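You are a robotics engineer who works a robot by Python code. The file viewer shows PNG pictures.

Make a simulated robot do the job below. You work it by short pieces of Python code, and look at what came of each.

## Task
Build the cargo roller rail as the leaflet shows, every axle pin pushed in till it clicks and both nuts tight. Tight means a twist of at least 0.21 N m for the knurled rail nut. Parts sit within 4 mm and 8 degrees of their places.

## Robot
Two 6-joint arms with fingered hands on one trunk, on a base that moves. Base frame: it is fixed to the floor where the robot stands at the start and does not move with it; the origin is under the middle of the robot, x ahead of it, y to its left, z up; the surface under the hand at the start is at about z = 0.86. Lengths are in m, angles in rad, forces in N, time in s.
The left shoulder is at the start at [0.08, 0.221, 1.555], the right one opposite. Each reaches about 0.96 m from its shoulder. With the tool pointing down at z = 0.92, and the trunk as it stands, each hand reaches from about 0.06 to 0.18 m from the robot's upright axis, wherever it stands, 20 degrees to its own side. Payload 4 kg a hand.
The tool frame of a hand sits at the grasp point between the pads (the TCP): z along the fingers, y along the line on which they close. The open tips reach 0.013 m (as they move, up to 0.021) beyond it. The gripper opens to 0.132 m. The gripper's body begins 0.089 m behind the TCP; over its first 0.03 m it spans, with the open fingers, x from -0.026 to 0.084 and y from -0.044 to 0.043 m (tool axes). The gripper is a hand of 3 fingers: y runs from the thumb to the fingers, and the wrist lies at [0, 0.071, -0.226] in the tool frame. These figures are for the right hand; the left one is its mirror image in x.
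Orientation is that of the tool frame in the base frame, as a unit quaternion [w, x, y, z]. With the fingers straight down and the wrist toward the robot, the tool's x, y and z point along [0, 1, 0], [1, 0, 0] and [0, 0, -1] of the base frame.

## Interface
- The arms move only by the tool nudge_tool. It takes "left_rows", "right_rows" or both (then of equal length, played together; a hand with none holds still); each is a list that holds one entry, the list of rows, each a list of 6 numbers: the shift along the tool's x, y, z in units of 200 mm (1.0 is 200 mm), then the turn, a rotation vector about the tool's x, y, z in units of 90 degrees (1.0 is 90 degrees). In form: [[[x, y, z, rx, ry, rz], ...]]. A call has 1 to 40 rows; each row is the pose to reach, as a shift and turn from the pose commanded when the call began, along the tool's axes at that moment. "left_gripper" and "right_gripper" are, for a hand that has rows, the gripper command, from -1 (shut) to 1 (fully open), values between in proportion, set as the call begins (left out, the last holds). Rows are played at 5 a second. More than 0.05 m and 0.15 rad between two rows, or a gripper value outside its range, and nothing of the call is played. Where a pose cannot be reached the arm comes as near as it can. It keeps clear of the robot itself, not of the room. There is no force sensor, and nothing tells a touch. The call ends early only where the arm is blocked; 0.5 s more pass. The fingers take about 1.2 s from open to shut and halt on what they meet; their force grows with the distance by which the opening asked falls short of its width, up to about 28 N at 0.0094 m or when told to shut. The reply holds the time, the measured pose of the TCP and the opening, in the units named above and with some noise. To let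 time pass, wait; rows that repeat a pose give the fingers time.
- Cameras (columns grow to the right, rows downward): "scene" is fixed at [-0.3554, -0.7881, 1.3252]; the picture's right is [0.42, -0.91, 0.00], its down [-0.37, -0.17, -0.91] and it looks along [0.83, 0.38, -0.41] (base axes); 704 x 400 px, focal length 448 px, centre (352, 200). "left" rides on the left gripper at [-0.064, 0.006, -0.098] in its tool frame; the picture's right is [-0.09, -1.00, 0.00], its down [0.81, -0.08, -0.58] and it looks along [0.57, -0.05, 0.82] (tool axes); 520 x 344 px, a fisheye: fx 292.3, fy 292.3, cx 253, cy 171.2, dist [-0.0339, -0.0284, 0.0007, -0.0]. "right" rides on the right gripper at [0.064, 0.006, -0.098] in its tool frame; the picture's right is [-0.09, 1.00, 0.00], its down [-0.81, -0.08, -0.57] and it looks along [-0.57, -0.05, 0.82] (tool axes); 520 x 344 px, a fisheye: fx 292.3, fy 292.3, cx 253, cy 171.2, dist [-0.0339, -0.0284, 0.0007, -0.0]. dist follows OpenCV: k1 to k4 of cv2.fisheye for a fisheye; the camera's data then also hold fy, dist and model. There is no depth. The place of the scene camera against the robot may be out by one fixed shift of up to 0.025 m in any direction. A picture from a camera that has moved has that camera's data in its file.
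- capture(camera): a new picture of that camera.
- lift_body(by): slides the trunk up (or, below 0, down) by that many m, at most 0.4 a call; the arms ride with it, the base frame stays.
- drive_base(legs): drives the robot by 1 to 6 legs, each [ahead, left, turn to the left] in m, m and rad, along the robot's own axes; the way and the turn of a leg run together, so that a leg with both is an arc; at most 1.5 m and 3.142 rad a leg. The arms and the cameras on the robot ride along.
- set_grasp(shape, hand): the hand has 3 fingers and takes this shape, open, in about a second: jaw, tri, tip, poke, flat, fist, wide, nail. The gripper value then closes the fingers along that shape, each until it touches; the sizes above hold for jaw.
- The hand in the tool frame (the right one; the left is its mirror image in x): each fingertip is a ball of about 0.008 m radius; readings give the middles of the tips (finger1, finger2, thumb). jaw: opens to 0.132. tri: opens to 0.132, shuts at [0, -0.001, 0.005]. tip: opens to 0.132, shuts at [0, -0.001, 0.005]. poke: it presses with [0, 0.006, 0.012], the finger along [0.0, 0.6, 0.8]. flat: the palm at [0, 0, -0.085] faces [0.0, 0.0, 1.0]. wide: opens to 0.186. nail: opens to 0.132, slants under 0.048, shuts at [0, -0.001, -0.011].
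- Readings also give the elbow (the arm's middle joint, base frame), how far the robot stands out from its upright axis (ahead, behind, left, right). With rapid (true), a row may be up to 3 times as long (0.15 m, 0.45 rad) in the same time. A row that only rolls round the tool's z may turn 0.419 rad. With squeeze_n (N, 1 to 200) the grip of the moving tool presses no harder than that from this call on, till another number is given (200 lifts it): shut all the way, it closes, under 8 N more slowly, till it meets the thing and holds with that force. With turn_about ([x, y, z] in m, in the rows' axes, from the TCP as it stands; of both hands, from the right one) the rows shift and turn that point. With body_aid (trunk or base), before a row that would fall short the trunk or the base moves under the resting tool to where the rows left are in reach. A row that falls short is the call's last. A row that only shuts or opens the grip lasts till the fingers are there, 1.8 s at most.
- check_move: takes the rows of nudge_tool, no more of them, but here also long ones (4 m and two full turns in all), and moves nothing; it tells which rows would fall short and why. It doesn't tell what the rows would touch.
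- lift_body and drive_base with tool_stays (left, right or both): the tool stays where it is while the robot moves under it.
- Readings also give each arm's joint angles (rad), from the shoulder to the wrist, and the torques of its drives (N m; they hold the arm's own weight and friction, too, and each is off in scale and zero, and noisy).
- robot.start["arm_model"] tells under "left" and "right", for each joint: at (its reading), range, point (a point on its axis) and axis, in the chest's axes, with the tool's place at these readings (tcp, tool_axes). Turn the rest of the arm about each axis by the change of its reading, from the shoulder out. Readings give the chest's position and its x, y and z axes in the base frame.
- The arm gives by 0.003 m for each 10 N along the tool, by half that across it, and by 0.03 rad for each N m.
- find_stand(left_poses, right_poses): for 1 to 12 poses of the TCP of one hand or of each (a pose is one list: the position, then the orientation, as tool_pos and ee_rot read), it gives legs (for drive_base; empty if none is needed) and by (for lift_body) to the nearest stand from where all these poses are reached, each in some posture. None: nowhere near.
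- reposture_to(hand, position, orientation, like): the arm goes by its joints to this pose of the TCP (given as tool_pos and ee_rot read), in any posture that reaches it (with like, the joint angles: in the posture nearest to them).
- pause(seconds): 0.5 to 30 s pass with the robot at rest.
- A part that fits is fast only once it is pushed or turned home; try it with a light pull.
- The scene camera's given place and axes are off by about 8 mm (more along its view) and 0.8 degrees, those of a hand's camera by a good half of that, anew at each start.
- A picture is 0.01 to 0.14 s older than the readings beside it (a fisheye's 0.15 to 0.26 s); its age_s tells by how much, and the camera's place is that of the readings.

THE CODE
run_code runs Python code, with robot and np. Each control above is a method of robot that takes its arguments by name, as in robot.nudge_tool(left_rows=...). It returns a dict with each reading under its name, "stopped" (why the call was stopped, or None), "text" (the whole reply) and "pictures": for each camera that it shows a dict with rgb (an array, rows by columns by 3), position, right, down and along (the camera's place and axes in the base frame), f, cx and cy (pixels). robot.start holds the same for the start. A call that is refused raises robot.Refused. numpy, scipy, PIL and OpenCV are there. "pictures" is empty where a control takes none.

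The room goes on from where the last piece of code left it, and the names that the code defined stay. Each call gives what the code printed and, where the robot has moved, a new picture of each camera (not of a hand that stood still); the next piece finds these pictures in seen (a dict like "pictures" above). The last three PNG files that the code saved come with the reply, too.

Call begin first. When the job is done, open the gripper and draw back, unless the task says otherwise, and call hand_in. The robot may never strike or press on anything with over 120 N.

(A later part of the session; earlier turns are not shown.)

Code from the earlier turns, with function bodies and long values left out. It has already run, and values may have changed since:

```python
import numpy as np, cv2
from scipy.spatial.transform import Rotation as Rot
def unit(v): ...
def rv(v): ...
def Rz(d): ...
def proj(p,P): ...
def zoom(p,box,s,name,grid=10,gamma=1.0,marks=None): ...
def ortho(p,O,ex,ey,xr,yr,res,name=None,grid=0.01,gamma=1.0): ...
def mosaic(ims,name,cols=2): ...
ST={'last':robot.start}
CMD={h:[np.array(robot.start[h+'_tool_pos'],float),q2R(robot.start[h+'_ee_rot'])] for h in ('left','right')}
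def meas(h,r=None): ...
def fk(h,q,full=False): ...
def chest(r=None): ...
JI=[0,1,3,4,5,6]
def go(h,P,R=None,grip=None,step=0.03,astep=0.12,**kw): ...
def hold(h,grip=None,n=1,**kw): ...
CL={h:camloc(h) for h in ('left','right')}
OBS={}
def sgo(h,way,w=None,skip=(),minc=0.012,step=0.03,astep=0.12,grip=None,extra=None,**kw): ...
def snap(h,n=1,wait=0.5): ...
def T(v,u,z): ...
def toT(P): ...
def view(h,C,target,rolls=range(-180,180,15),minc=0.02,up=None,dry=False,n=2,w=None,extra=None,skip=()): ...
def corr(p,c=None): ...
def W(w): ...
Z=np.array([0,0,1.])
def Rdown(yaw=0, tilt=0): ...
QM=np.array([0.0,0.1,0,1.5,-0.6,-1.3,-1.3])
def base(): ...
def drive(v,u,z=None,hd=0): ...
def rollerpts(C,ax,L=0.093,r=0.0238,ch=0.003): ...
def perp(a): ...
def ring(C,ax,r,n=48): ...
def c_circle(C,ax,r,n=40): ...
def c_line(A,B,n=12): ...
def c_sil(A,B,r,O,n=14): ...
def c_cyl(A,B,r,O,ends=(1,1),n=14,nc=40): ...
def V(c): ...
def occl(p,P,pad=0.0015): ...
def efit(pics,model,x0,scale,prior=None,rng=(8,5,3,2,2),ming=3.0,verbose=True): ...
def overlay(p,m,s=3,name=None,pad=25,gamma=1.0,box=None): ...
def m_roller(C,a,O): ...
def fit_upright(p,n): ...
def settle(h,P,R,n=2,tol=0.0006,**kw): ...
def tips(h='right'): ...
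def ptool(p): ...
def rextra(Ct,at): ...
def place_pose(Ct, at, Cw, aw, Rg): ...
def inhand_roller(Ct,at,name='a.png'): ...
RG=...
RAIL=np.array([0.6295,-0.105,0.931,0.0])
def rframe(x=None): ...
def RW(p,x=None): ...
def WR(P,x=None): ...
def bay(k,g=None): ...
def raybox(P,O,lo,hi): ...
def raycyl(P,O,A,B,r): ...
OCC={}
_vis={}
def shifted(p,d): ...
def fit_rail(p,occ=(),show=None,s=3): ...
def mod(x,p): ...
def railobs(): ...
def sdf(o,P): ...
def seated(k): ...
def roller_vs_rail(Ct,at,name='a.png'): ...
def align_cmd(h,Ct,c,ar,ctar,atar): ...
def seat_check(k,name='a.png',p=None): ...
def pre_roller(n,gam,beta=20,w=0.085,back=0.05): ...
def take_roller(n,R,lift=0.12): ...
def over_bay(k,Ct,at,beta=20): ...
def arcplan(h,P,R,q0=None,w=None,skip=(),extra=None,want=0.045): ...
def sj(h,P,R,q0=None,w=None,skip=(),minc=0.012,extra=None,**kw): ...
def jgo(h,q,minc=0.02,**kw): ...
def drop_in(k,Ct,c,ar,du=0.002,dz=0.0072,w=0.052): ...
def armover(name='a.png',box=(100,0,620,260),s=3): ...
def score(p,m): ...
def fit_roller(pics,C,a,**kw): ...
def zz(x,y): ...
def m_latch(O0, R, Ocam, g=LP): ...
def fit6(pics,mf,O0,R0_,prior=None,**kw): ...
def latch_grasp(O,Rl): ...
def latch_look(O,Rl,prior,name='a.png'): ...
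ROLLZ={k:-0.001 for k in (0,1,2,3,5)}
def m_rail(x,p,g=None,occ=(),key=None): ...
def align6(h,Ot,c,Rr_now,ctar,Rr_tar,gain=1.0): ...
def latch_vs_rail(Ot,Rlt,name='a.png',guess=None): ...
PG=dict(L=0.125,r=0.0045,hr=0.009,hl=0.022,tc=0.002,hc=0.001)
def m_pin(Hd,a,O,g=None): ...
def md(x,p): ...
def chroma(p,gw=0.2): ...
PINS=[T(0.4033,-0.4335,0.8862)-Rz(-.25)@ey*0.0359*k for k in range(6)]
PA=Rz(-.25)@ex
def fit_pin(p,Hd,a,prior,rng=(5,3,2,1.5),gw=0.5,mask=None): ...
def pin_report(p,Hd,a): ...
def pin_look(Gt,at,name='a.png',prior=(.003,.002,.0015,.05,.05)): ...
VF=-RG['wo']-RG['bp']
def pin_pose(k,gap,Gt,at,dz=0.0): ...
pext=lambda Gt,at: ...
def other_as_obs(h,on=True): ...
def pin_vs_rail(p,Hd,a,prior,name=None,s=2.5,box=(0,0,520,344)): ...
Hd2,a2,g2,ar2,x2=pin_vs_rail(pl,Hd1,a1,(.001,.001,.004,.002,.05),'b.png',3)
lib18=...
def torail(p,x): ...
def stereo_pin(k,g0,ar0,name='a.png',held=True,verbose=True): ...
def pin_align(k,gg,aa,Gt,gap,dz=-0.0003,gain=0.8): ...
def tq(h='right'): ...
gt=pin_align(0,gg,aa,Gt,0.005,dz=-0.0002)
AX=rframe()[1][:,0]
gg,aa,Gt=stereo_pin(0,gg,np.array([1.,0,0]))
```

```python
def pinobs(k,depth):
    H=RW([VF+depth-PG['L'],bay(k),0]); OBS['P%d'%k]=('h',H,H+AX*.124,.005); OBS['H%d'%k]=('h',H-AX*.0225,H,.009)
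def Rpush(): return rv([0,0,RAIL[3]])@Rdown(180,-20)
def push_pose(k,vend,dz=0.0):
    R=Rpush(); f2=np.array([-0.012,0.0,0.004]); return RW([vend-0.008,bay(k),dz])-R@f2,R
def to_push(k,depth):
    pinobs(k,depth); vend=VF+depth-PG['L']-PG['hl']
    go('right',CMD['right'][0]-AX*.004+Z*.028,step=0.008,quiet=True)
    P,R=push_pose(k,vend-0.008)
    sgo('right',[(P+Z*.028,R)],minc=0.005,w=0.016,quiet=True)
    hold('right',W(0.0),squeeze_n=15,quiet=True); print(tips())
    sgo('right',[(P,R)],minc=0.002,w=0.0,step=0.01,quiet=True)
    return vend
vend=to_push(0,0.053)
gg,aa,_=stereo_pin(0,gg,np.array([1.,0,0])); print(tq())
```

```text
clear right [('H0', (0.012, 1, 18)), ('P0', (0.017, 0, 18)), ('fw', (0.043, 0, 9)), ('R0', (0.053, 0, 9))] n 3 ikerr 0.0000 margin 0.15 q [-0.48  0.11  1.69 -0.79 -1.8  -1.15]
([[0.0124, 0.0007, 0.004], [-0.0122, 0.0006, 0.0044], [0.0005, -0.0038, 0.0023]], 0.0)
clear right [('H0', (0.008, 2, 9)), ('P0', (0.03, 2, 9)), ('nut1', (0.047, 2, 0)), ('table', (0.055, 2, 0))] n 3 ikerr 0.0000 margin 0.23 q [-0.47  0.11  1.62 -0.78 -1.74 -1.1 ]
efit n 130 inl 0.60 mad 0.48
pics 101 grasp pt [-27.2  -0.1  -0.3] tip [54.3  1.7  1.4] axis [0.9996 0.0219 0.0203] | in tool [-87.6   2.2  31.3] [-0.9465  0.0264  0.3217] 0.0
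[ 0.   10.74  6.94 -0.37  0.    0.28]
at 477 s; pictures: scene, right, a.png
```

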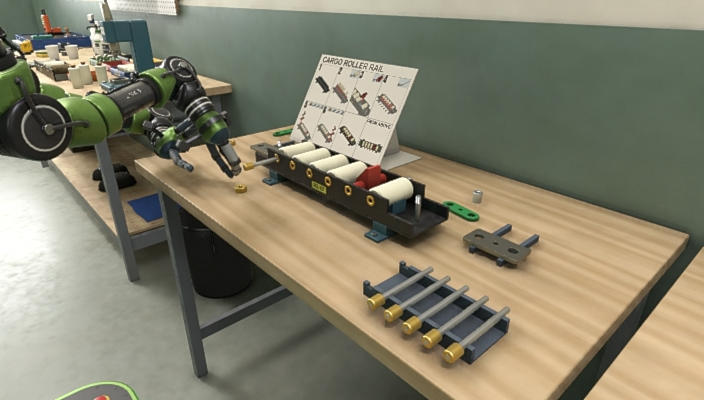

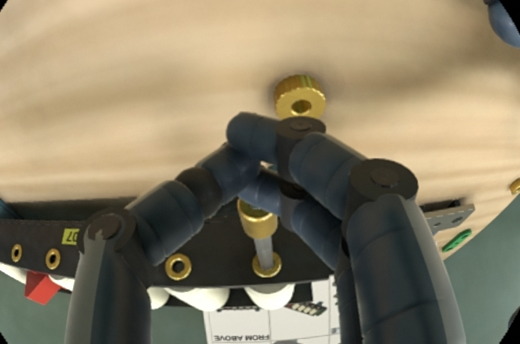

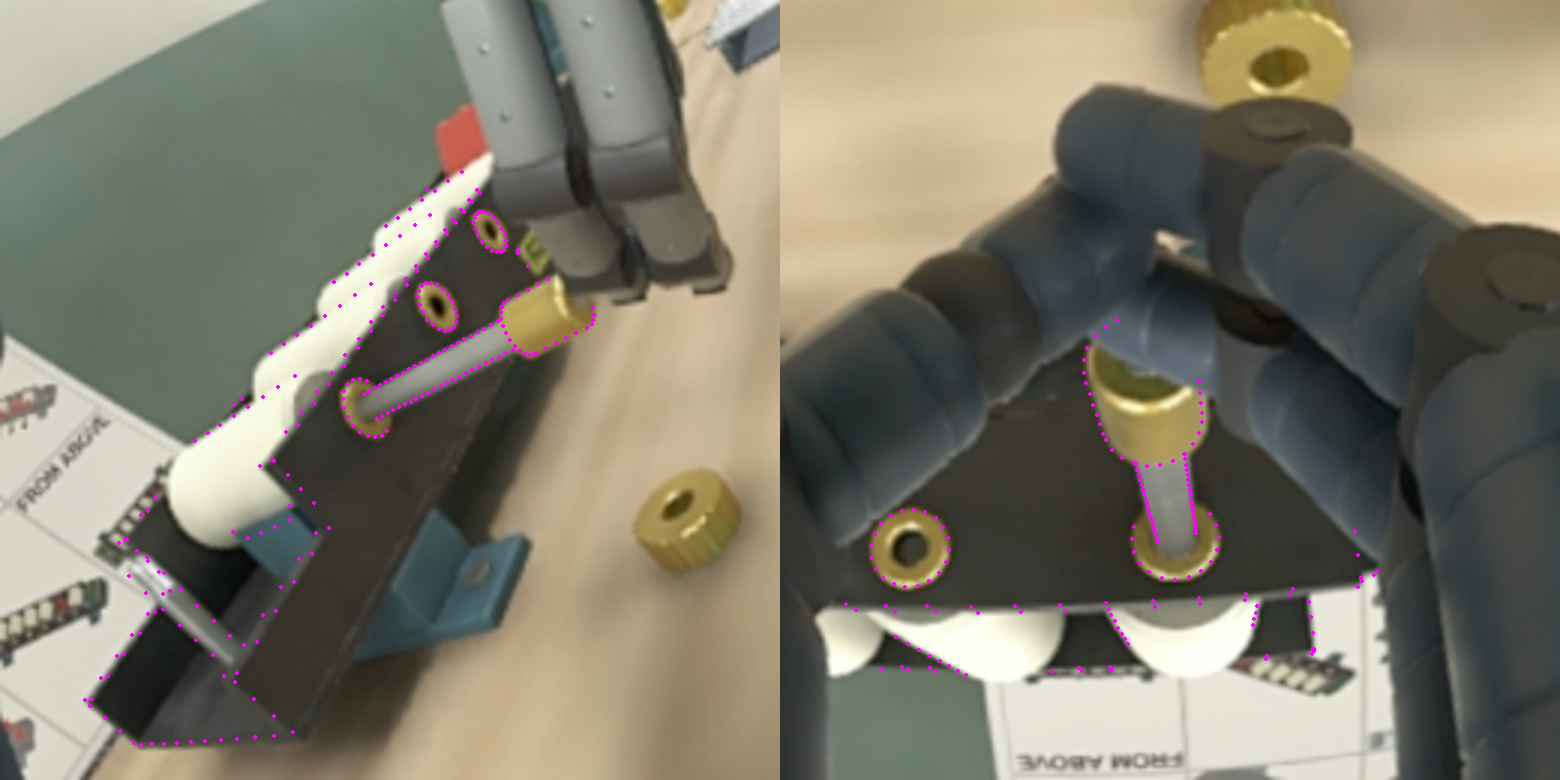

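```python
def depth_left(k,d0,name=None,cam='left',n=2,wait=0.5):
    p=corr(snap(cam,n,wait)); H=RW([VF+d0-PG['L'],bay(k),0]); occ=[(H,H+AX*.124,.007),(H-AX*.023,H,.011)]
    _vis.clear(); x=efit([p],lambda x,p:m_rail(x,p,occ=occ),RAIL,[.001,.001,.001,.003],prior=[.002,.002,.002,.002],rng=(5,3,2,1.5),verbose=False); p=torail(p,x)
    def md(y,p):
        H=RW([VF+y[0]-PG['L'],bay(k)+y[1],y[2]]); m=c_cyl(H-AX*(PG['hl']-.001),H-AX*.001,PG['hr'],p['position'],ends=(1,1),n=8,nc=24); return m
    pc=chroma(p,.5); ds=np.arange(d0-.014,min(d0+.0061,PG['L']+.001),.0007); sc=[score(pc,md([d,0,0],p)) for d in ds]; d=ds[int(np.argmax(sc))]
    y=efit([pc],md,[d,0,0],[.001]*3,prior=[.003,.0007,.0007],rng=(2,1.5),verbose=False)
    c=proj(p,RW([VF-.02,bay(k),0]))[0]
    I=overlay(p,md(y,p),5,name,gamma=.8,box=(c[0]-70,c[1]-50,c[0]+70,c[1]+50))
    return y[0],I
def push_to(k,d,step=0.004,dz=0.0):
    P,R=push_pose(k,VF+d-PG['L']-PG['hl'],dz); go('right',P+OFF,R,step=step,quiet=True)
def jf():
    q=np.array(ST['last']['right_joint angles']); p,R,pts,axs=fk('right',q,True); cp,cR=chest()
    return np.array([cR@np.cross(axs[i],p-pts[i]) for i in JI])
def lag():
    P,R=meas('right'); return np.round(1000*toT(CMD['right'][0]-P),1),np.round(np.degrees(toT(Rot.from_matrix(R@CMD['right'][1].T).as_rotvec())),1)
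OFF=np.zeros(3); print('free',lag(),tq(),jf()@AX)
ims=[]
for d in (0.07,0.09,0.104):
    push_to(0,d); dd,I=depth_left(0,d); ims.append(I); print(d,'depth %.1f'%(dd*1000),lag(),tq())
mosaic(ims,'a.png',2)
```

```text
free (array([0.7, 1.3, 1.3]), array([-0.1, -0. , -0.2])) [ 0.   10.74  6.94 -0.37  0.    0.28] [ 0.1211  0.5028  0.1749 -0.0857  0.1934  0.0853]
0.07 depth 64.9 (array([5.4, 1.7, 1.6]), array([-0.2,  0.5, -0.1])) [ 1.7  17.68  8.9  -1.31  2.62  1.29]
0.09 depth 83.8 (array([6.3, 1.5, 2.9]), array([-0.3,  0.5, -0.1])) [ 2.5  18.59  9.47 -1.27  2.61  1.3 ]
0.104 depth 98.6 (array([7. , 1.8, 1.3]), array([-0.3,  0.5, -0.1])) [ 1.93 18.72  8.77 -1.18  2.59  1.26]
at 483 s; pictures: scene, right, a.png
```

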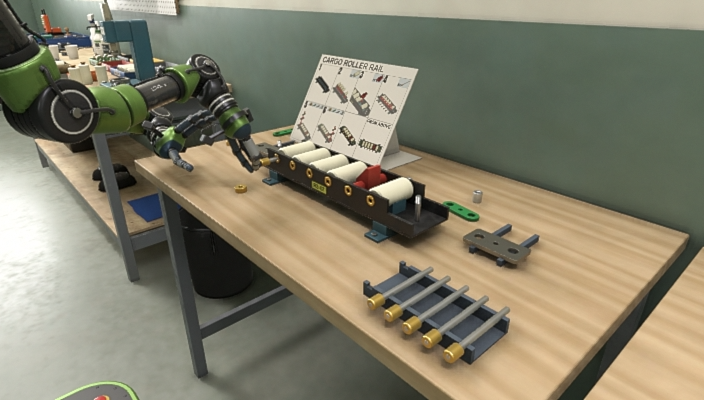

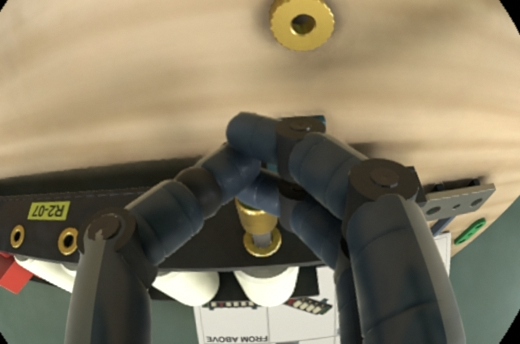

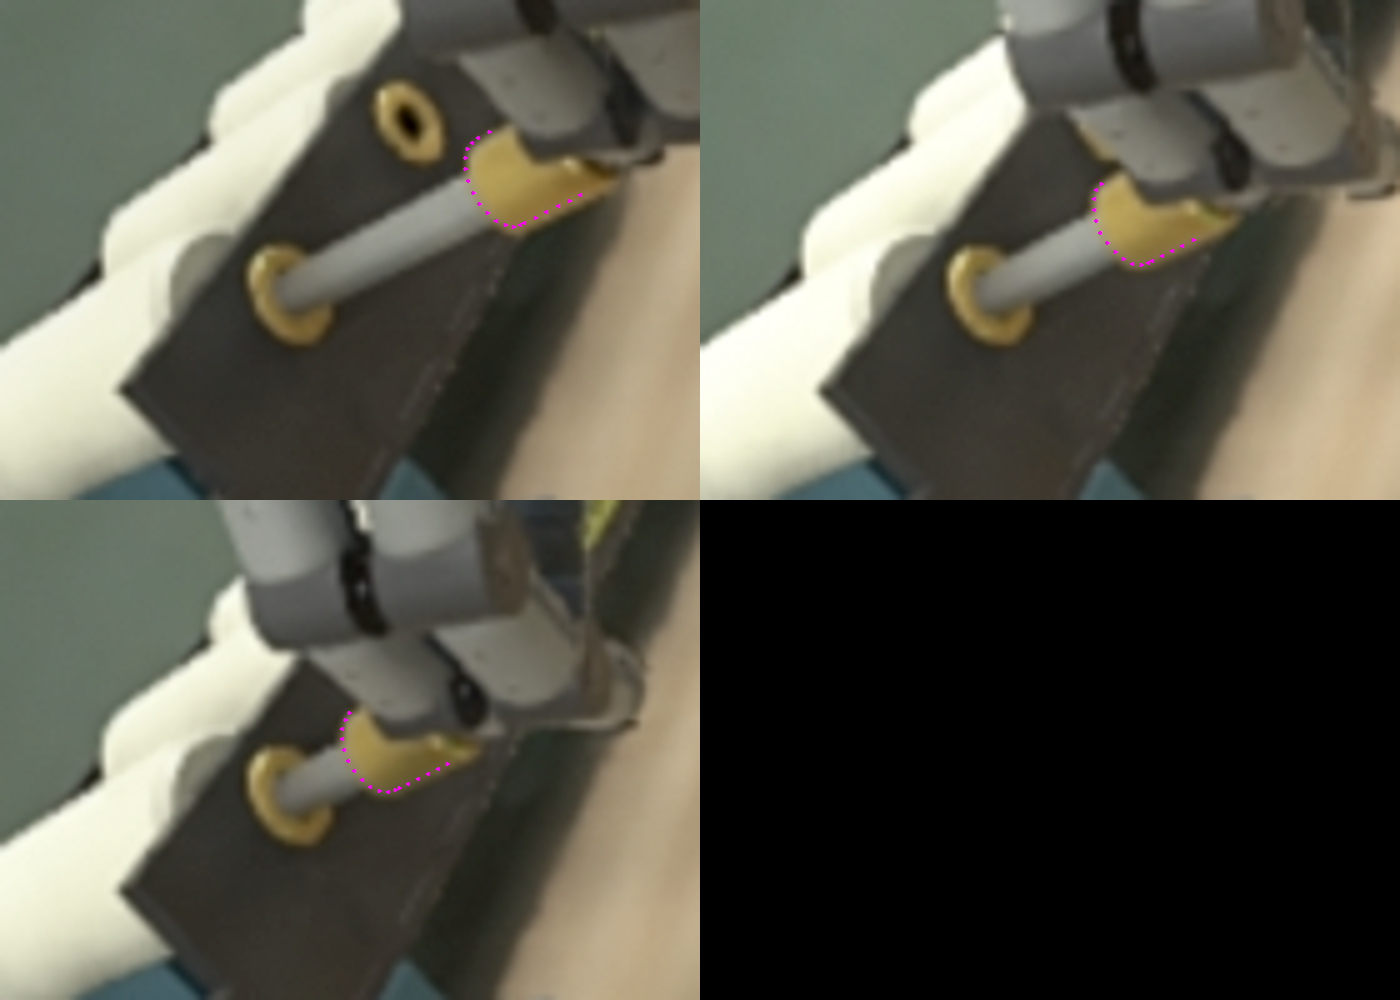

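```python
def force(t0):
    J=jf()@AX; d=tq()-t0; return float((J[3:]@d[3:])/(J[3:]@J[3:]))
t0=np.array([0,10.74,6.94,-.37,0,.28]); ims=[]; dd=0.0986
for d in np.arange(0.110,0.1371,0.003):
    push_to(0,d); dd,I=depth_left(0,min(dd+.004,.1225),wait=0); ims.append(I.resize((525,375))); F=force(t0); print('%.0f'%(d*1000),'depth %.1f'%(dd*1000),'F %.1f'%F,lag()[0],tips()[0][1])
    if F>40: break
mosaic(ims,'a.png',3)
```

```text
numpy/_core/fromnumeric.py:3860: RuntimeWarning: Mean of empty slice.
  return _methods._mean(a, axis=axis, dtype=dtype,
numpy/_core/_methods.py:144: RuntimeWarning: invalid value encountered in divide
  ret = ret.dtype.type(ret / rcount)
110 depth 88.6 F 13.0 [5.6 1.7 1.8] [-0.0116, -0.0005, 0.0029]
113 depth 80.0 F 12.7 [5.4 0.8 1. ] [-0.0116, -0.0005, 0.0029]
116 depth 82.6 F 12.5 [6.1 0.9 1.1] [-0.0116, -0.0005, 0.0029]
119 depth 85.9 F 12.6 [6.  1.2 2.6] [-0.0116, -0.0005, 0.0029]
122 depth 91.3 F 12.3 [4.8 0.7 1.4] [-0.0116, -0.0005, 0.0029]
125 depth 93.9 F 12.8 [5.  1.4 2.6] [-0.0116, -0.0005, 0.0029]
128 depth 95.8 F 12.7 [5.5 1.8 0.5] [-0.0116, -0.0005, 0.0029]
131 depth 97.0 F 16.1 [7.2 2.1 1.6] [-0.0116, -0.0005, 0.0029]
134 depth 97.5 F 22.7 [10.   2.   1.7] [-0.0116, -0.0005, 0.0029]
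137 depth 98.0 F 29.9 [13.   1.9  1.7] [-0.0116, -0.0005, 0.0029]
at 490 s; pictures: scene, right, a.png
```

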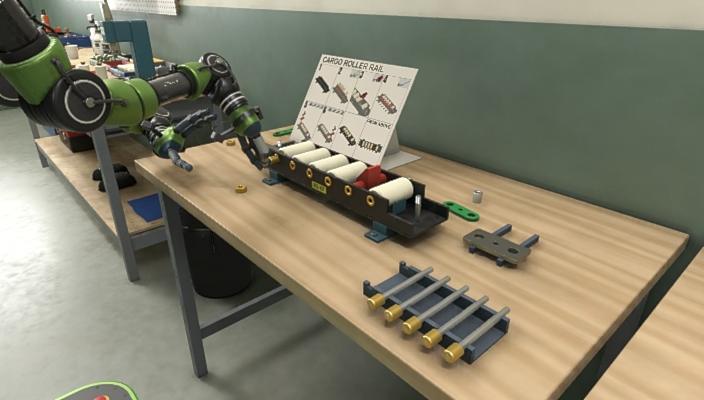

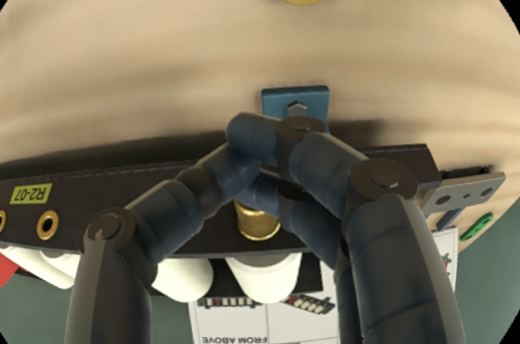

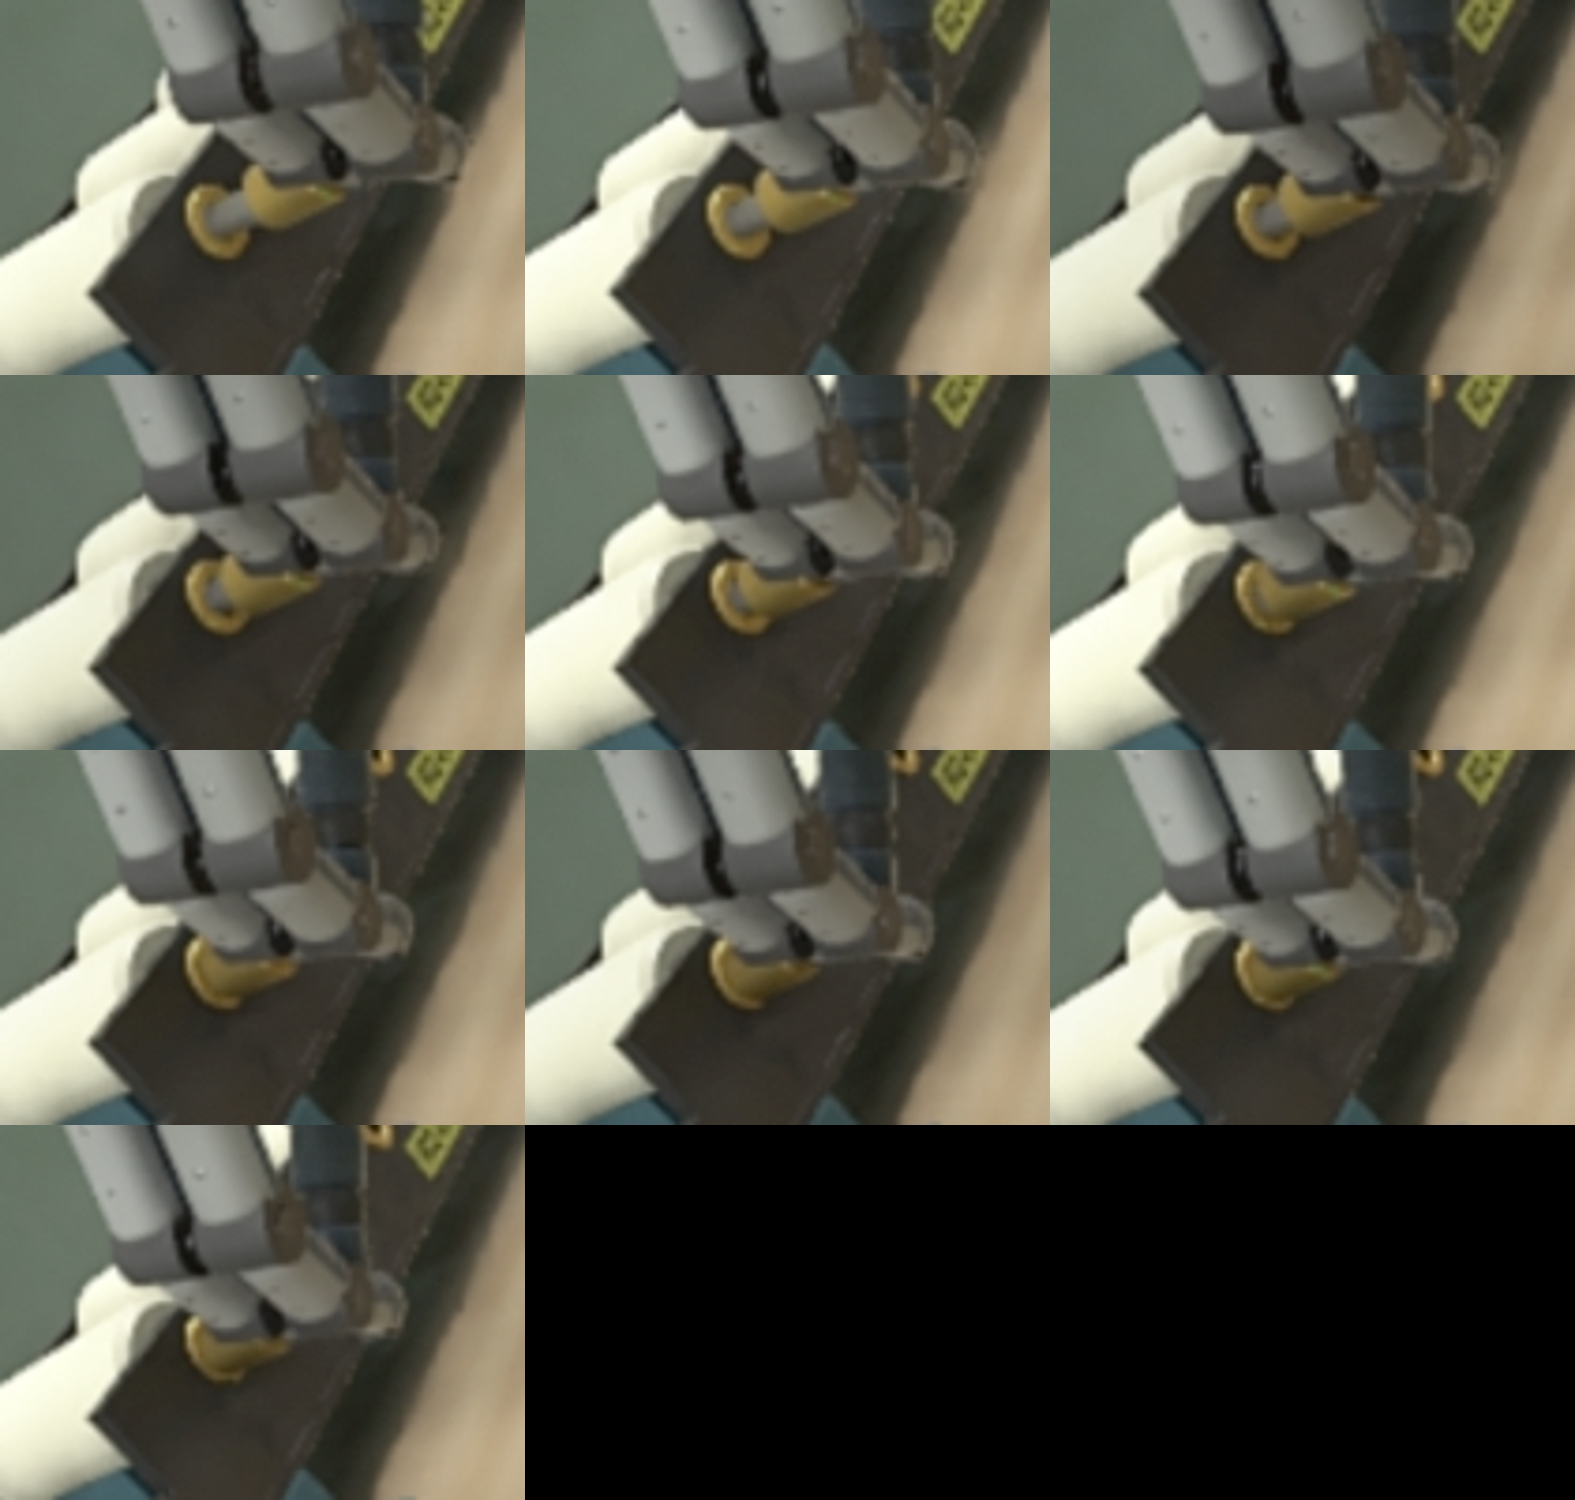

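```python
push_to(0,0.10,step=0.01); pinobs(0,0.123)
pl=corr(snap('left',3))
sgo('right',[(CMD['right'][0]+Z*.05,None)],quiet=True,grip=W(0.09))
def inspect_pin(k,h=0.05):
    R=rv([0,0,RAIL[3]])@Rdown(180,12); C=RW([VF-0.002,bay(k),0.10+h]); P=C-R@CL['right'][0]
    sgo('right',[(P,R)],quiet=True,minc=0.008); p=corr(snap('right',3)); x=fit_rail(p); p=torail(p,x); return p
def plan_view(p,k,name=None,vr=(-.095,.08)):
    Rr=rframe()[1]; return ortho(p,RW([0,bay(k),0]),Rr[:,0],Rr[:,1],vr,(-.03,.03),0.00012,name,grid=0.005,gamma=.7)
try:
    p=inspect_pin(0)
except RuntimeError as e:
    print(e); R=rv([0,0,RAIL[3]])@Rdown(180,0); P=RW([VF-0.002,bay(0),0.15])-R@CL['right'][0]; sgo('right',[(P,R)],quiet=True); p=corr(snap('right',3)); p=torail(p,fit_rail(p))
print(WR(p['position'])); plan_view(p,0,'a.png')
c=proj(pl,RW([VF-.01,bay(0),0]))[0]; zoom(pl,(c[0]-45,c[1]-35,c[0]+45,c[1]+35),10,'b.png',grid=0,gamma=.7)
```

```text
clear right [('H0', (0.027, 0, 9)), ('fw', (0.046, 0, 9)), ('P0', (0.049, 0, 9)), ('fwl', (0.057, 0, 9))] n 2 ikerr 0.0000 margin 0.24 q [-0.42  0.25  1.57 -0.79 -1.77 -1.21]
clear right [('R1', (0.006, 4, 18)), ('fw', (0.016, 3, 0)), ('studL', (0.021, 4, 9)), ('R0', (0.026, 4, 9))] n 5 ikerr 0.0281 margin 0.00 q [-0.28  1.13  0.03 -0.6  -1.57 -1.24]
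too close or infeasible -1.000
clear right [('R1', (0.016, 2, 18)), ('fw', (0.022, 2, 0)), ('studL', (0.029, 3, 9)), ('R0', (0.035, 3, 0))] n 5 ikerr 0.0000 margin 0.21 q [-0.29  1.04  0.24 -0.66 -1.53 -1.17]
efit n 134 inl 0.91 mad 0.23
rail seen - model (mm,mm,mm,mrad) [ 0.7 -1.6 -0.4 -1. ]
[-0.0568  0.1698  0.1421]
at 495 s; pictures: scene, right, a.png, b.png
```

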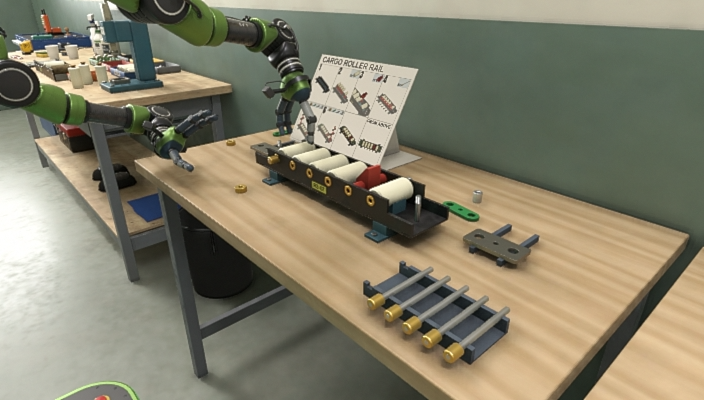

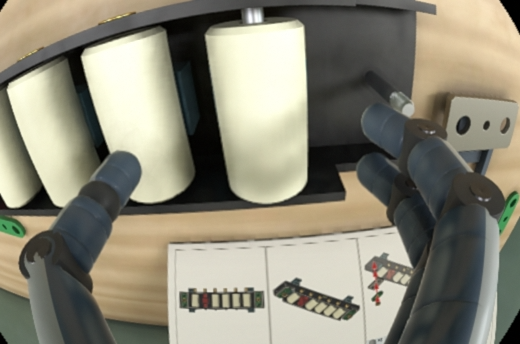

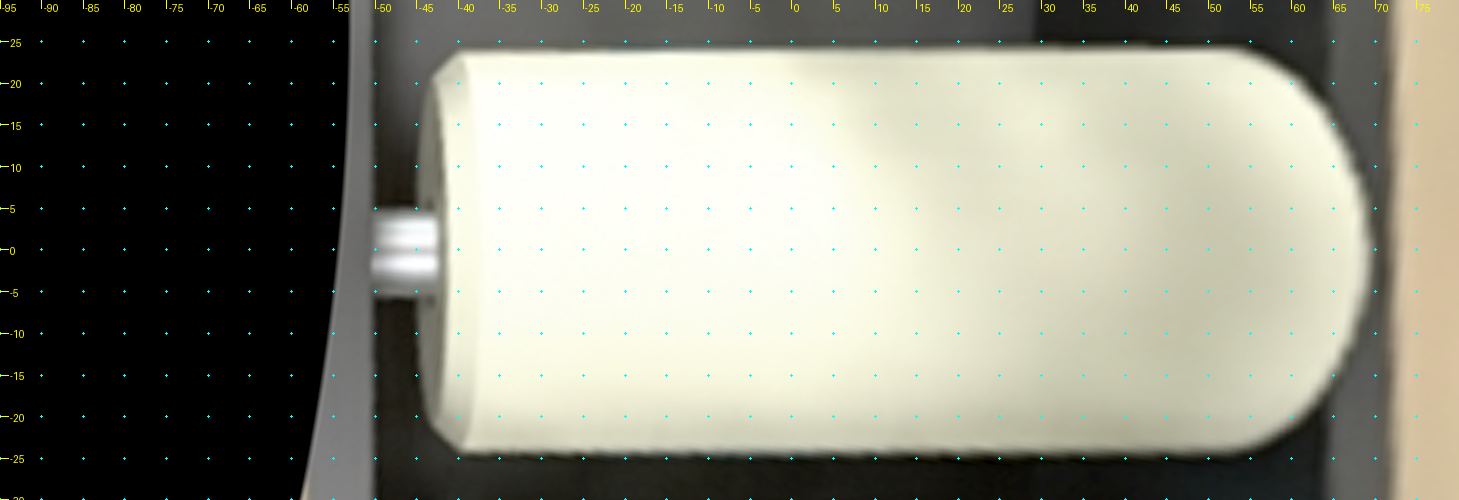

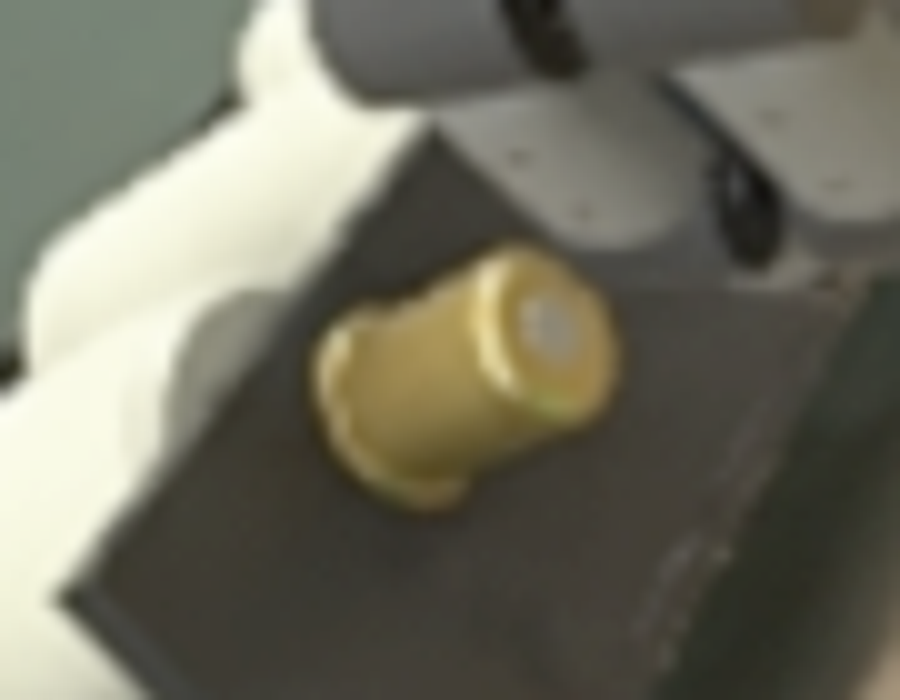

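```python
other_as_obs('left')
sgo('right',[(CMD['right'][0]+Z*.03-AX*.08,None)],quiet=True)
R=rv([0,0,RAIL[3]])@Rdown(180,0); P=RW([VF-0.035,bay(0),0.155])-R@CL['right'][0]
try:
    p=view('right',RW([VF,bay(0),0.175]),RW([VF+.01,bay(0),0]),minc=0.012,n=3)
    p=corr(p); p=torail(p,fit_rail(p)); print(WR(p['position'])); I1=plan_view(p,0)
    p2=corr(view('right',RW([0.06,bay(0),0.175]),RW([0.07,bay(0),0]),minc=0.012,n=3)); p2=torail(p2,fit_rail(p2)); print(WR(p2['position'])); I2=plan_view(p2,0)
    mosaic([I1,I2],'a.png',1)
except RuntimeError as e: print(e)
```

```text
clear right [('R1', (0.026, 0, 18)), ('fw', (0.037, 0, 0)), ('studL', (0.038, 0, 9)), ('R0', (0.043, 0, 0))] n 3 ikerr 0.0000 margin 0.08 q [-0.33  0.59  1.18 -0.71 -1.93 -1.45]
view roll 120 clear 0.026 q [-0.43  0.77  0.68 -0.89 -1.41 -2.35]
pic 118
efit n 162 inl 0.86 mad 0.22
rail seen - model (mm,mm,mm,mrad) [ 0.2  0.4  0.1 -2.5]
[-0.0606  0.1685  0.1658]
no view
at 500 s; pictures: scene, right
```

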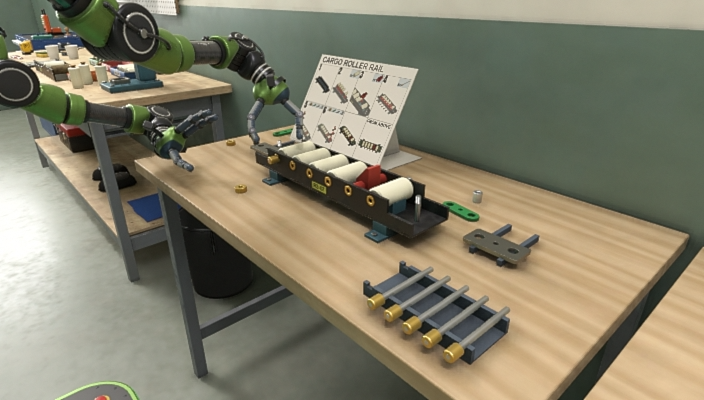

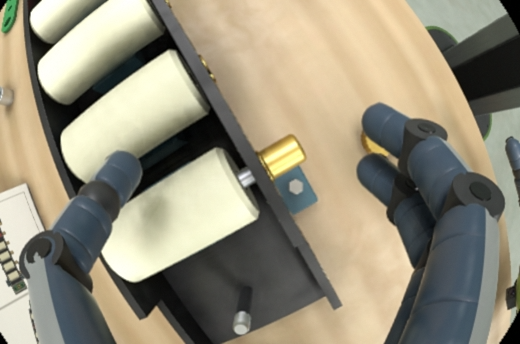

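```python
Rr=rframe()[1]
ortho(p,RW([0,bay(0),0]),Rr[:,0],Rr[:,1],(-.09,-.035),(-.02,.085),0.00008,'a.png',grid=0.005,gamma=.8)
```

```text
at 500 s; pictures: a.png
```

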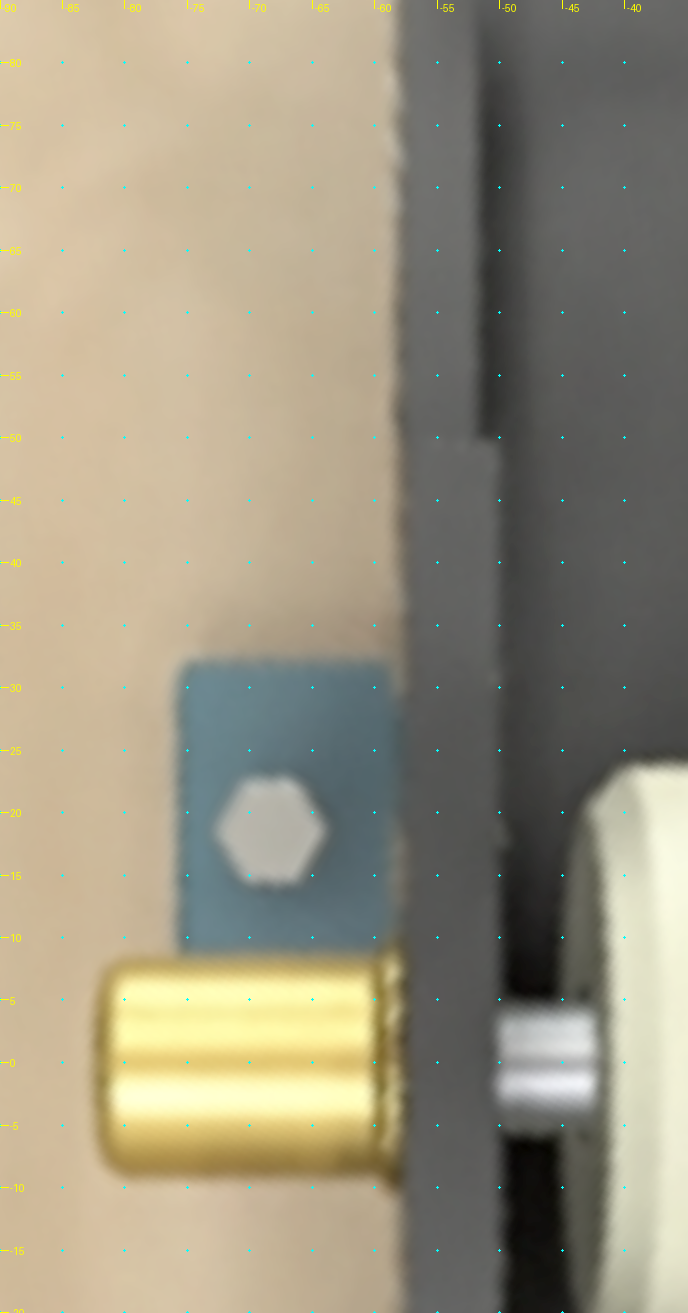

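```python
lib19=r'''
def pin_take(k):
    Rp=Rz(-.25)@Rdown(180,0); P=PINS[k]+PA*0.041+Z*0.0045
    sj('right',P+Z*.07,Rp,q0=QM,w=0.09,grip=W(0.017),minc=0.012,quiet=True)
    sgo('right',[(P+Z*.02,Rp)],w=0.017,minc=0.003,quiet=True)
    p=corr(snap('right',2)); Hd,a=fit_pin(p,PINS[k],PA,[.003,.003,.0005,.02,.002]); Gt,at=pin_report(p,Hd,a)
    if np.linalg.norm(Hd-PINS[k])>0.004 or score(chroma(p,.5),m_pin(Hd,a,p['position']))<3: overlay(p,m_pin(Hd,a,p['position']),2.5,'a.png',box=(0,0,520,344)); raise RuntimeError('pin not where expected')
    Pc_,Rc_=CMD['right']; P=Pc_+Rc_@(Gt-[0,-0.0006,0.0045])
    sgo('right',[(P+Z*.012,None),(P,None)],step=0.006,minc=-0.002,w=0.017,quiet=True)
    hold('right',-1,squeeze_n=18,quiet=True); print(tips())
    if not 0.003<tips()[1]<0.011: raise RuntimeError('grip width')
    del OBS['pin%d'%k],OBS['head%d'%k]
    go('right',CMD['right'][0]+Z*.03,step=0.006,quiet=True)
    Gt,at=pin_look(np.array([0,-.0004,.0045]),np.array([-1.,0,0]),'b.png')
    Gt=np.array([Gt[0],Gt[1],0.0052]); at=unit([at[0],at[1],0.005])
    sgo('right',[(CMD['right'][0]+Z*.025,None)],extra=pext(Gt,at),quiet=True)
    return Gt,at
def pin_aim(k,Gt,at):
    other_as_obs('left'); P,R=pin_pose(k,0.018,Gt,at)
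    sgo('right',[(P-AX*.012+Z*.008,R),(P,R)],extra=pext(Gt,at),minc=0.008,quiet=True); other_as_obs('left',False)
    gg,aa,Gt=stereo_pin(k,np.array([VF-.018-(PG['L']-.041),bay(k),0]),np.array([1.,0,0]),None)
    gt=pin_align(k,gg,aa,Gt,0.008)
    return stereo_pin(k,gt,np.array([1.,0,0]))
def pin_feed(k,gg,aa,Gt):
    t=gg+aa*(PG['L']-.041)-[VF,bay(k),0]
    if np.abs(t[1:]).max()>0.002:
        gt=pin_align(k,gg,aa,Gt,0.007); gg,aa,Gt=stereo_pin(k,gt,np.array([1.,0,0]),None); t=gg+aa*(PG['L']-.041)-[VF,bay(k),0]
        if np.abs(t[1:]).max()>0.002: raise RuntimeError('not aligned')
    gt=pin_align(k,gg,aa,Gt,0.005,dz=-0.0002); t0=tq()
    for adv in (0.012,0.011,0.018,0.019):
        go('right',CMD['right'][0]+AX*adv,step=0.003,quiet=True); F=force(t0); print('  feed F %.1f'%F,lag()[0])
        if F>19: raise RuntimeError('force')
    gg,aa,Gt=stereo_pin(k,gt+[.057,0,0],np.array([1.,0,0]),'b.png')
    depth=gg[0]+PG['L']-.041-VF
    if depth<0.045: raise RuntimeError('not in')
    go('right',CMD['right'][0]-AX*.003,quiet=True); hold('right',W(0.016),n=2,quiet=True)
    return depth
def pin_push(k,depth,Fmax=42):
    other_as_obs('left'); to_push(k,depth); other_as_obs('left',False); t0=tq(); log=[]
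    for d in [depth+.012,0.09,0.108]+list(np.arange(0.114,0.150,0.002)):
        push_to(k,d); F=force(t0); log.append('%.0f:%.0f/%.0f'%(d*1000,1000*(d-(CMD['right'][0]-meas('right')[0])@AX),F))
        if F>Fmax or (d<0.112 and F>22): break
    print('cmd:depth/F',' '.join(log))
    push_to(k,0.105,step=0.01); pinobs(k,0.123)
    sgo('right',[(CMD['right'][0]+Z*.045-AX*.0,None)],quiet=True,minc=0.003)
    pl=corr(snap('left',3)); c=proj(pl,RW([VF-.01,bay(k),0]))[0]; zoom(pl,(c[0]-60,c[1]-40,c[0]+60,c[1]+40),6,'c.png',grid=0,gamma=.7)
'''
open('lib19.py','w').write(lib19); exec(lib19)
other_as_obs('left')
sj('right',T(0.48,-0.10,1.0),Rdown(180,-15),q0=QM,minc=0.012); other_as_obs('left',False)
drive(-0.085,0.105,1.5)
Gt,at=pin_take(1)
gg,aa,Gt=pin_aim(1,Gt,at)
```

```text
clear right [('R1', (0.028, 1, 18)), ('H0', (0.035, 1, 9)), ('R2', (0.036, 4, 18)), ('fw', (0.042, 3, 18))] n 11 ikerr 0.0000 margin 0.33 q [-0.06  0.14  1.79 -0.72 -1.68 -1.59]
right t503 P [ 0.3985 -0.2851  0.9993] err mm [-0.3  0.1 -0.7] deg [ 0.1 -0.1 -0.2] w 0.09 q [-0.06  0.13  1.8  -0.71 -1.68 -1.59]
base [-0.084  0.107 -0.264  1.5  ] R [ 0.4712 -0.1621  1.    ] L [0.4227 0.1246 0.98  ]
clear right [('pin2', (0.058, 8, 18)), ('pin3', (0.058, 8, 18)), ('rackF', (0.06, 8, 0)), ('pin1', (0.061, 7, 18))] n 9 ikerr 0.0000 margin 0.37 q [ 0.56  0.43  1.29 -0.59 -1.34 -2.1 ]
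clear right [('rackF', (0.012, 1, 0)), ('pin1', (0.012, 1, 18)), ('pin2', (0.014, 1, 18)), ('head1', (0.025, 1, 0))] n 2 ikerr 0.0000 margin 0.72 q [ 0.55  0.43  1.14 -0.62 -1.22 -2.01]
efit n 106 inl 0.62 mad 0.55
pic 119 grasp pt in tool mm [ 2.1  0.1 23.6] axis [-1.     -0.0044 -0.0006] tip [-79.4  -0.3  23.5] ([[0.012, 0.015, 0.0049], [-0.0123, 0.0166, 0.0053], [0.0001, -0.0183, 0.004]], 0.0168)
clear right [('rackF', (0.001, 3, 0)), ('pin1', (0.002, 3, 18)), ('pin2', (0.003, 3, 20)), ('rack0', (0.01, 3, 18))] n 4 ikerr 0.0000 margin 0.79 q [ 0.56  0.43  1.08 -0.63 -1.18 -1.98]
([[0.0122, 0.0101, 0.0044], [-0.0118, 0.0103, 0.0053], [0.0001, -0.0112, 0.0039]], 0.0051)
efit n 91 inl 0.76 mad 0.44
pic 120 grasp pt in tool mm [-1.   0.3  4.9] axis [-1.     -0.0068  0.0017] tip [-82.5  -0.3   5. ] ([[0.0114, 0.0109, 0.0047], [-0.0118, 0.0103, 0.0053], [-0.001, -0.0109, 0.0037]], 0.0057)
clear right [('rackF', (0.045, 0, 0)), ('rackB', (0.047, 0, 39)), ('pin2', (0.048, 0, 18)), ('head2', (0.048, 0, 35))] n 1 ikerr 0.0000 margin 0.69 q [ 0.56  0.41  1.26 -0.6  -1.31 -2.08]
clear right [('fw', (0.018, 16, 40)), ('fwl', (0.022, 16, 40)), ('R1', (0.03, 16, 40)), ('floor', (0.039, 16, 40))] n 17 ikerr 0.0000 margin 0.08 q [-0.38  0.36  1.33 -0.68 -1.89 -1.35]
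efit n 161 inl 0.68 mad 0.37
pics 121 grasp pt [-97.7   0.   -0.3] tip [-16.2   0.1   1.1] axis [0.9999 0.001  0.0163] | in tool [-3.   1.   4.7] [-0.9999 -0.0002 -0.0114] 0.0057
efit n 161 inl 0.70 mad 0.39
pics 123 grasp pt [-89.7  -0.3  -0.9] tip [-8.2 -0.1 -0.6] axis [1.     0.0025 0.0034] | in tool [-2.5  1.   5.3] [-0.9999 -0.0008 -0.0111] 0.0057
at 522 s; pictures: scene, right, left, b.png, a.png
```

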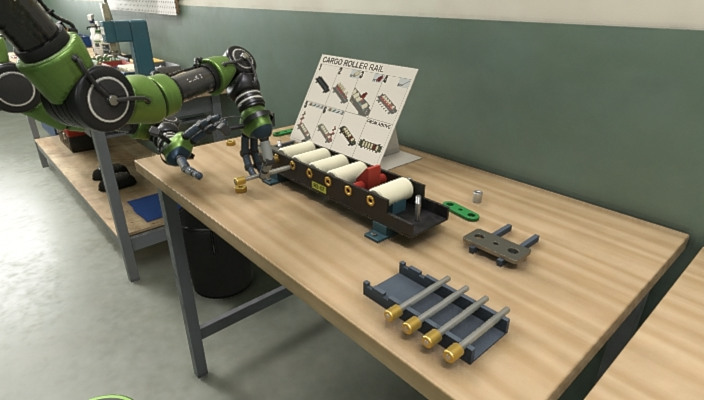

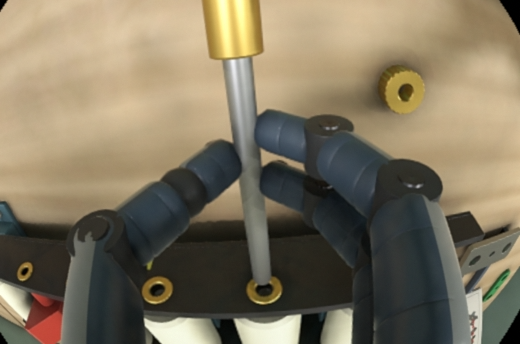

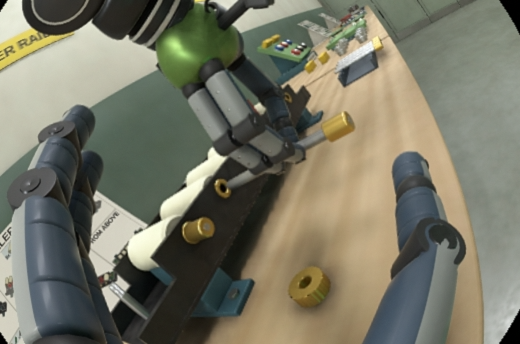

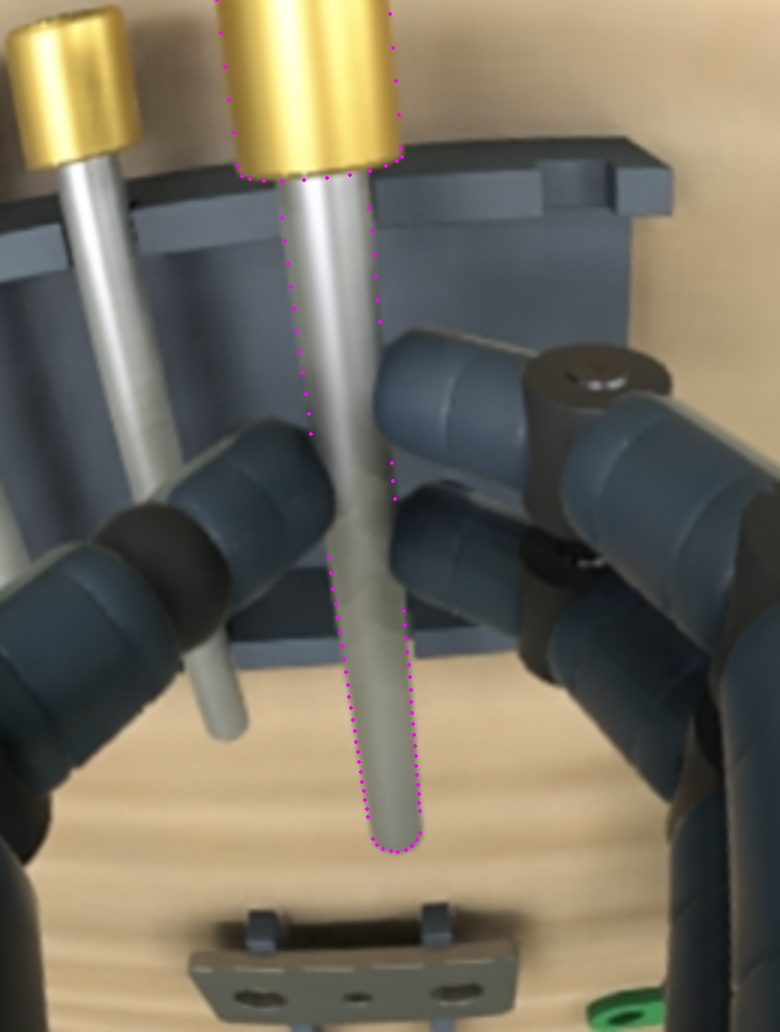

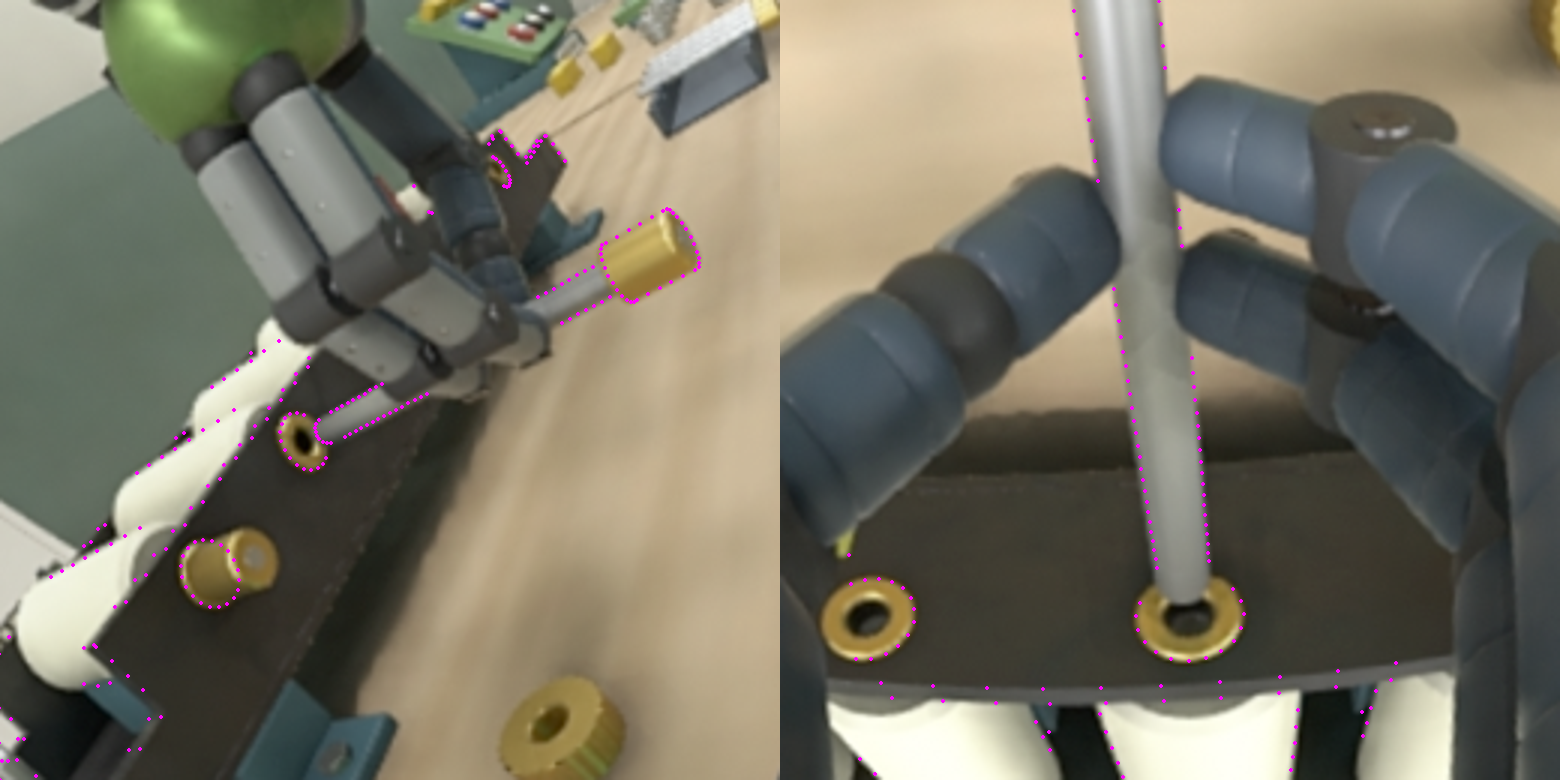

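```python
def homed(k):
    OCC['H%d'%k]=(RW([VF-.0235,bay(k),0]),RW([VF-.001,bay(k),0]),.008)
    if k in ROLLZ: ROLLZ[k]=-0.0005
homed(0)
depth=pin_feed(1,gg,aa,Gt); print(depth)
pin_push(1,depth); homed(1)
```

```text
feed F 0.3 [-1.1 -0.9  1.1]
  feed F 0.8 [-1.6 -0.9 -0.1]
  feed F 1.2 [-1.7  0.2  1.7]
  feed F 5.4 [ 1.4 -1.8  1. ]
efit n 96 inl 0.71 mad 0.43
pics 125 grasp pt [-29.1   0.4  -0.7] tip [52.4  0.2 -0.5] axis [ 1.     -0.0016  0.0029] | in tool [-0.6 -0.2  5.4] [-0.9999 -0.0044 -0.0134] 0.0057
0.05235063289844583
clear right [('H1', (0.012, 1, 18)), ('P1', (0.018, 0, 18)), ('fw', (0.047, 0, 9)), ('H0', (0.05, 0, 10))] n 3 ikerr 0.0000 margin 0.16 q [-0.46  0.11  1.68 -0.79 -1.78 -1.17]
([[0.0124, 0.0028, 0.0042], [-0.0112, 0.0046, 0.0037], [0.0, -0.0021, 0.0023]], 0.0001)
clear right [('H1', (0.008, 2, 9)), ('P1', (0.03, 2, 9)), ('table', (0.055, 2, 0)), ('oh9', (0.06, 2, 6))] n 3 ikerr 0.0000 margin 0.24 q [-0.46  0.11  1.61 -0.78 -1.73 -1.11]
cmd:depth/F 64:60/13 90:87/12 108:105/12 114:111/12 116:112/12 118:116/11 120:117/12 122:118/12 124:120/12 126:123/11 128:124/14 130:124/19 132:124/22 134:124/27 136:124/30 138:124/35 140:124/40 142:124/45
clear right [('H1', (0.021, 0, 9)), ('fw', (0.041, 0, 9)), ('P1', (0.043, 0, 9)), ('H0', (0.049, 0, 12))] n 2 ikerr 0.0000 margin 0.26 q [-0.4   0.27  1.52 -0.78 -1.74 -1.21]
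at 552 s; pictures: scene, right, b.png, c.png
```

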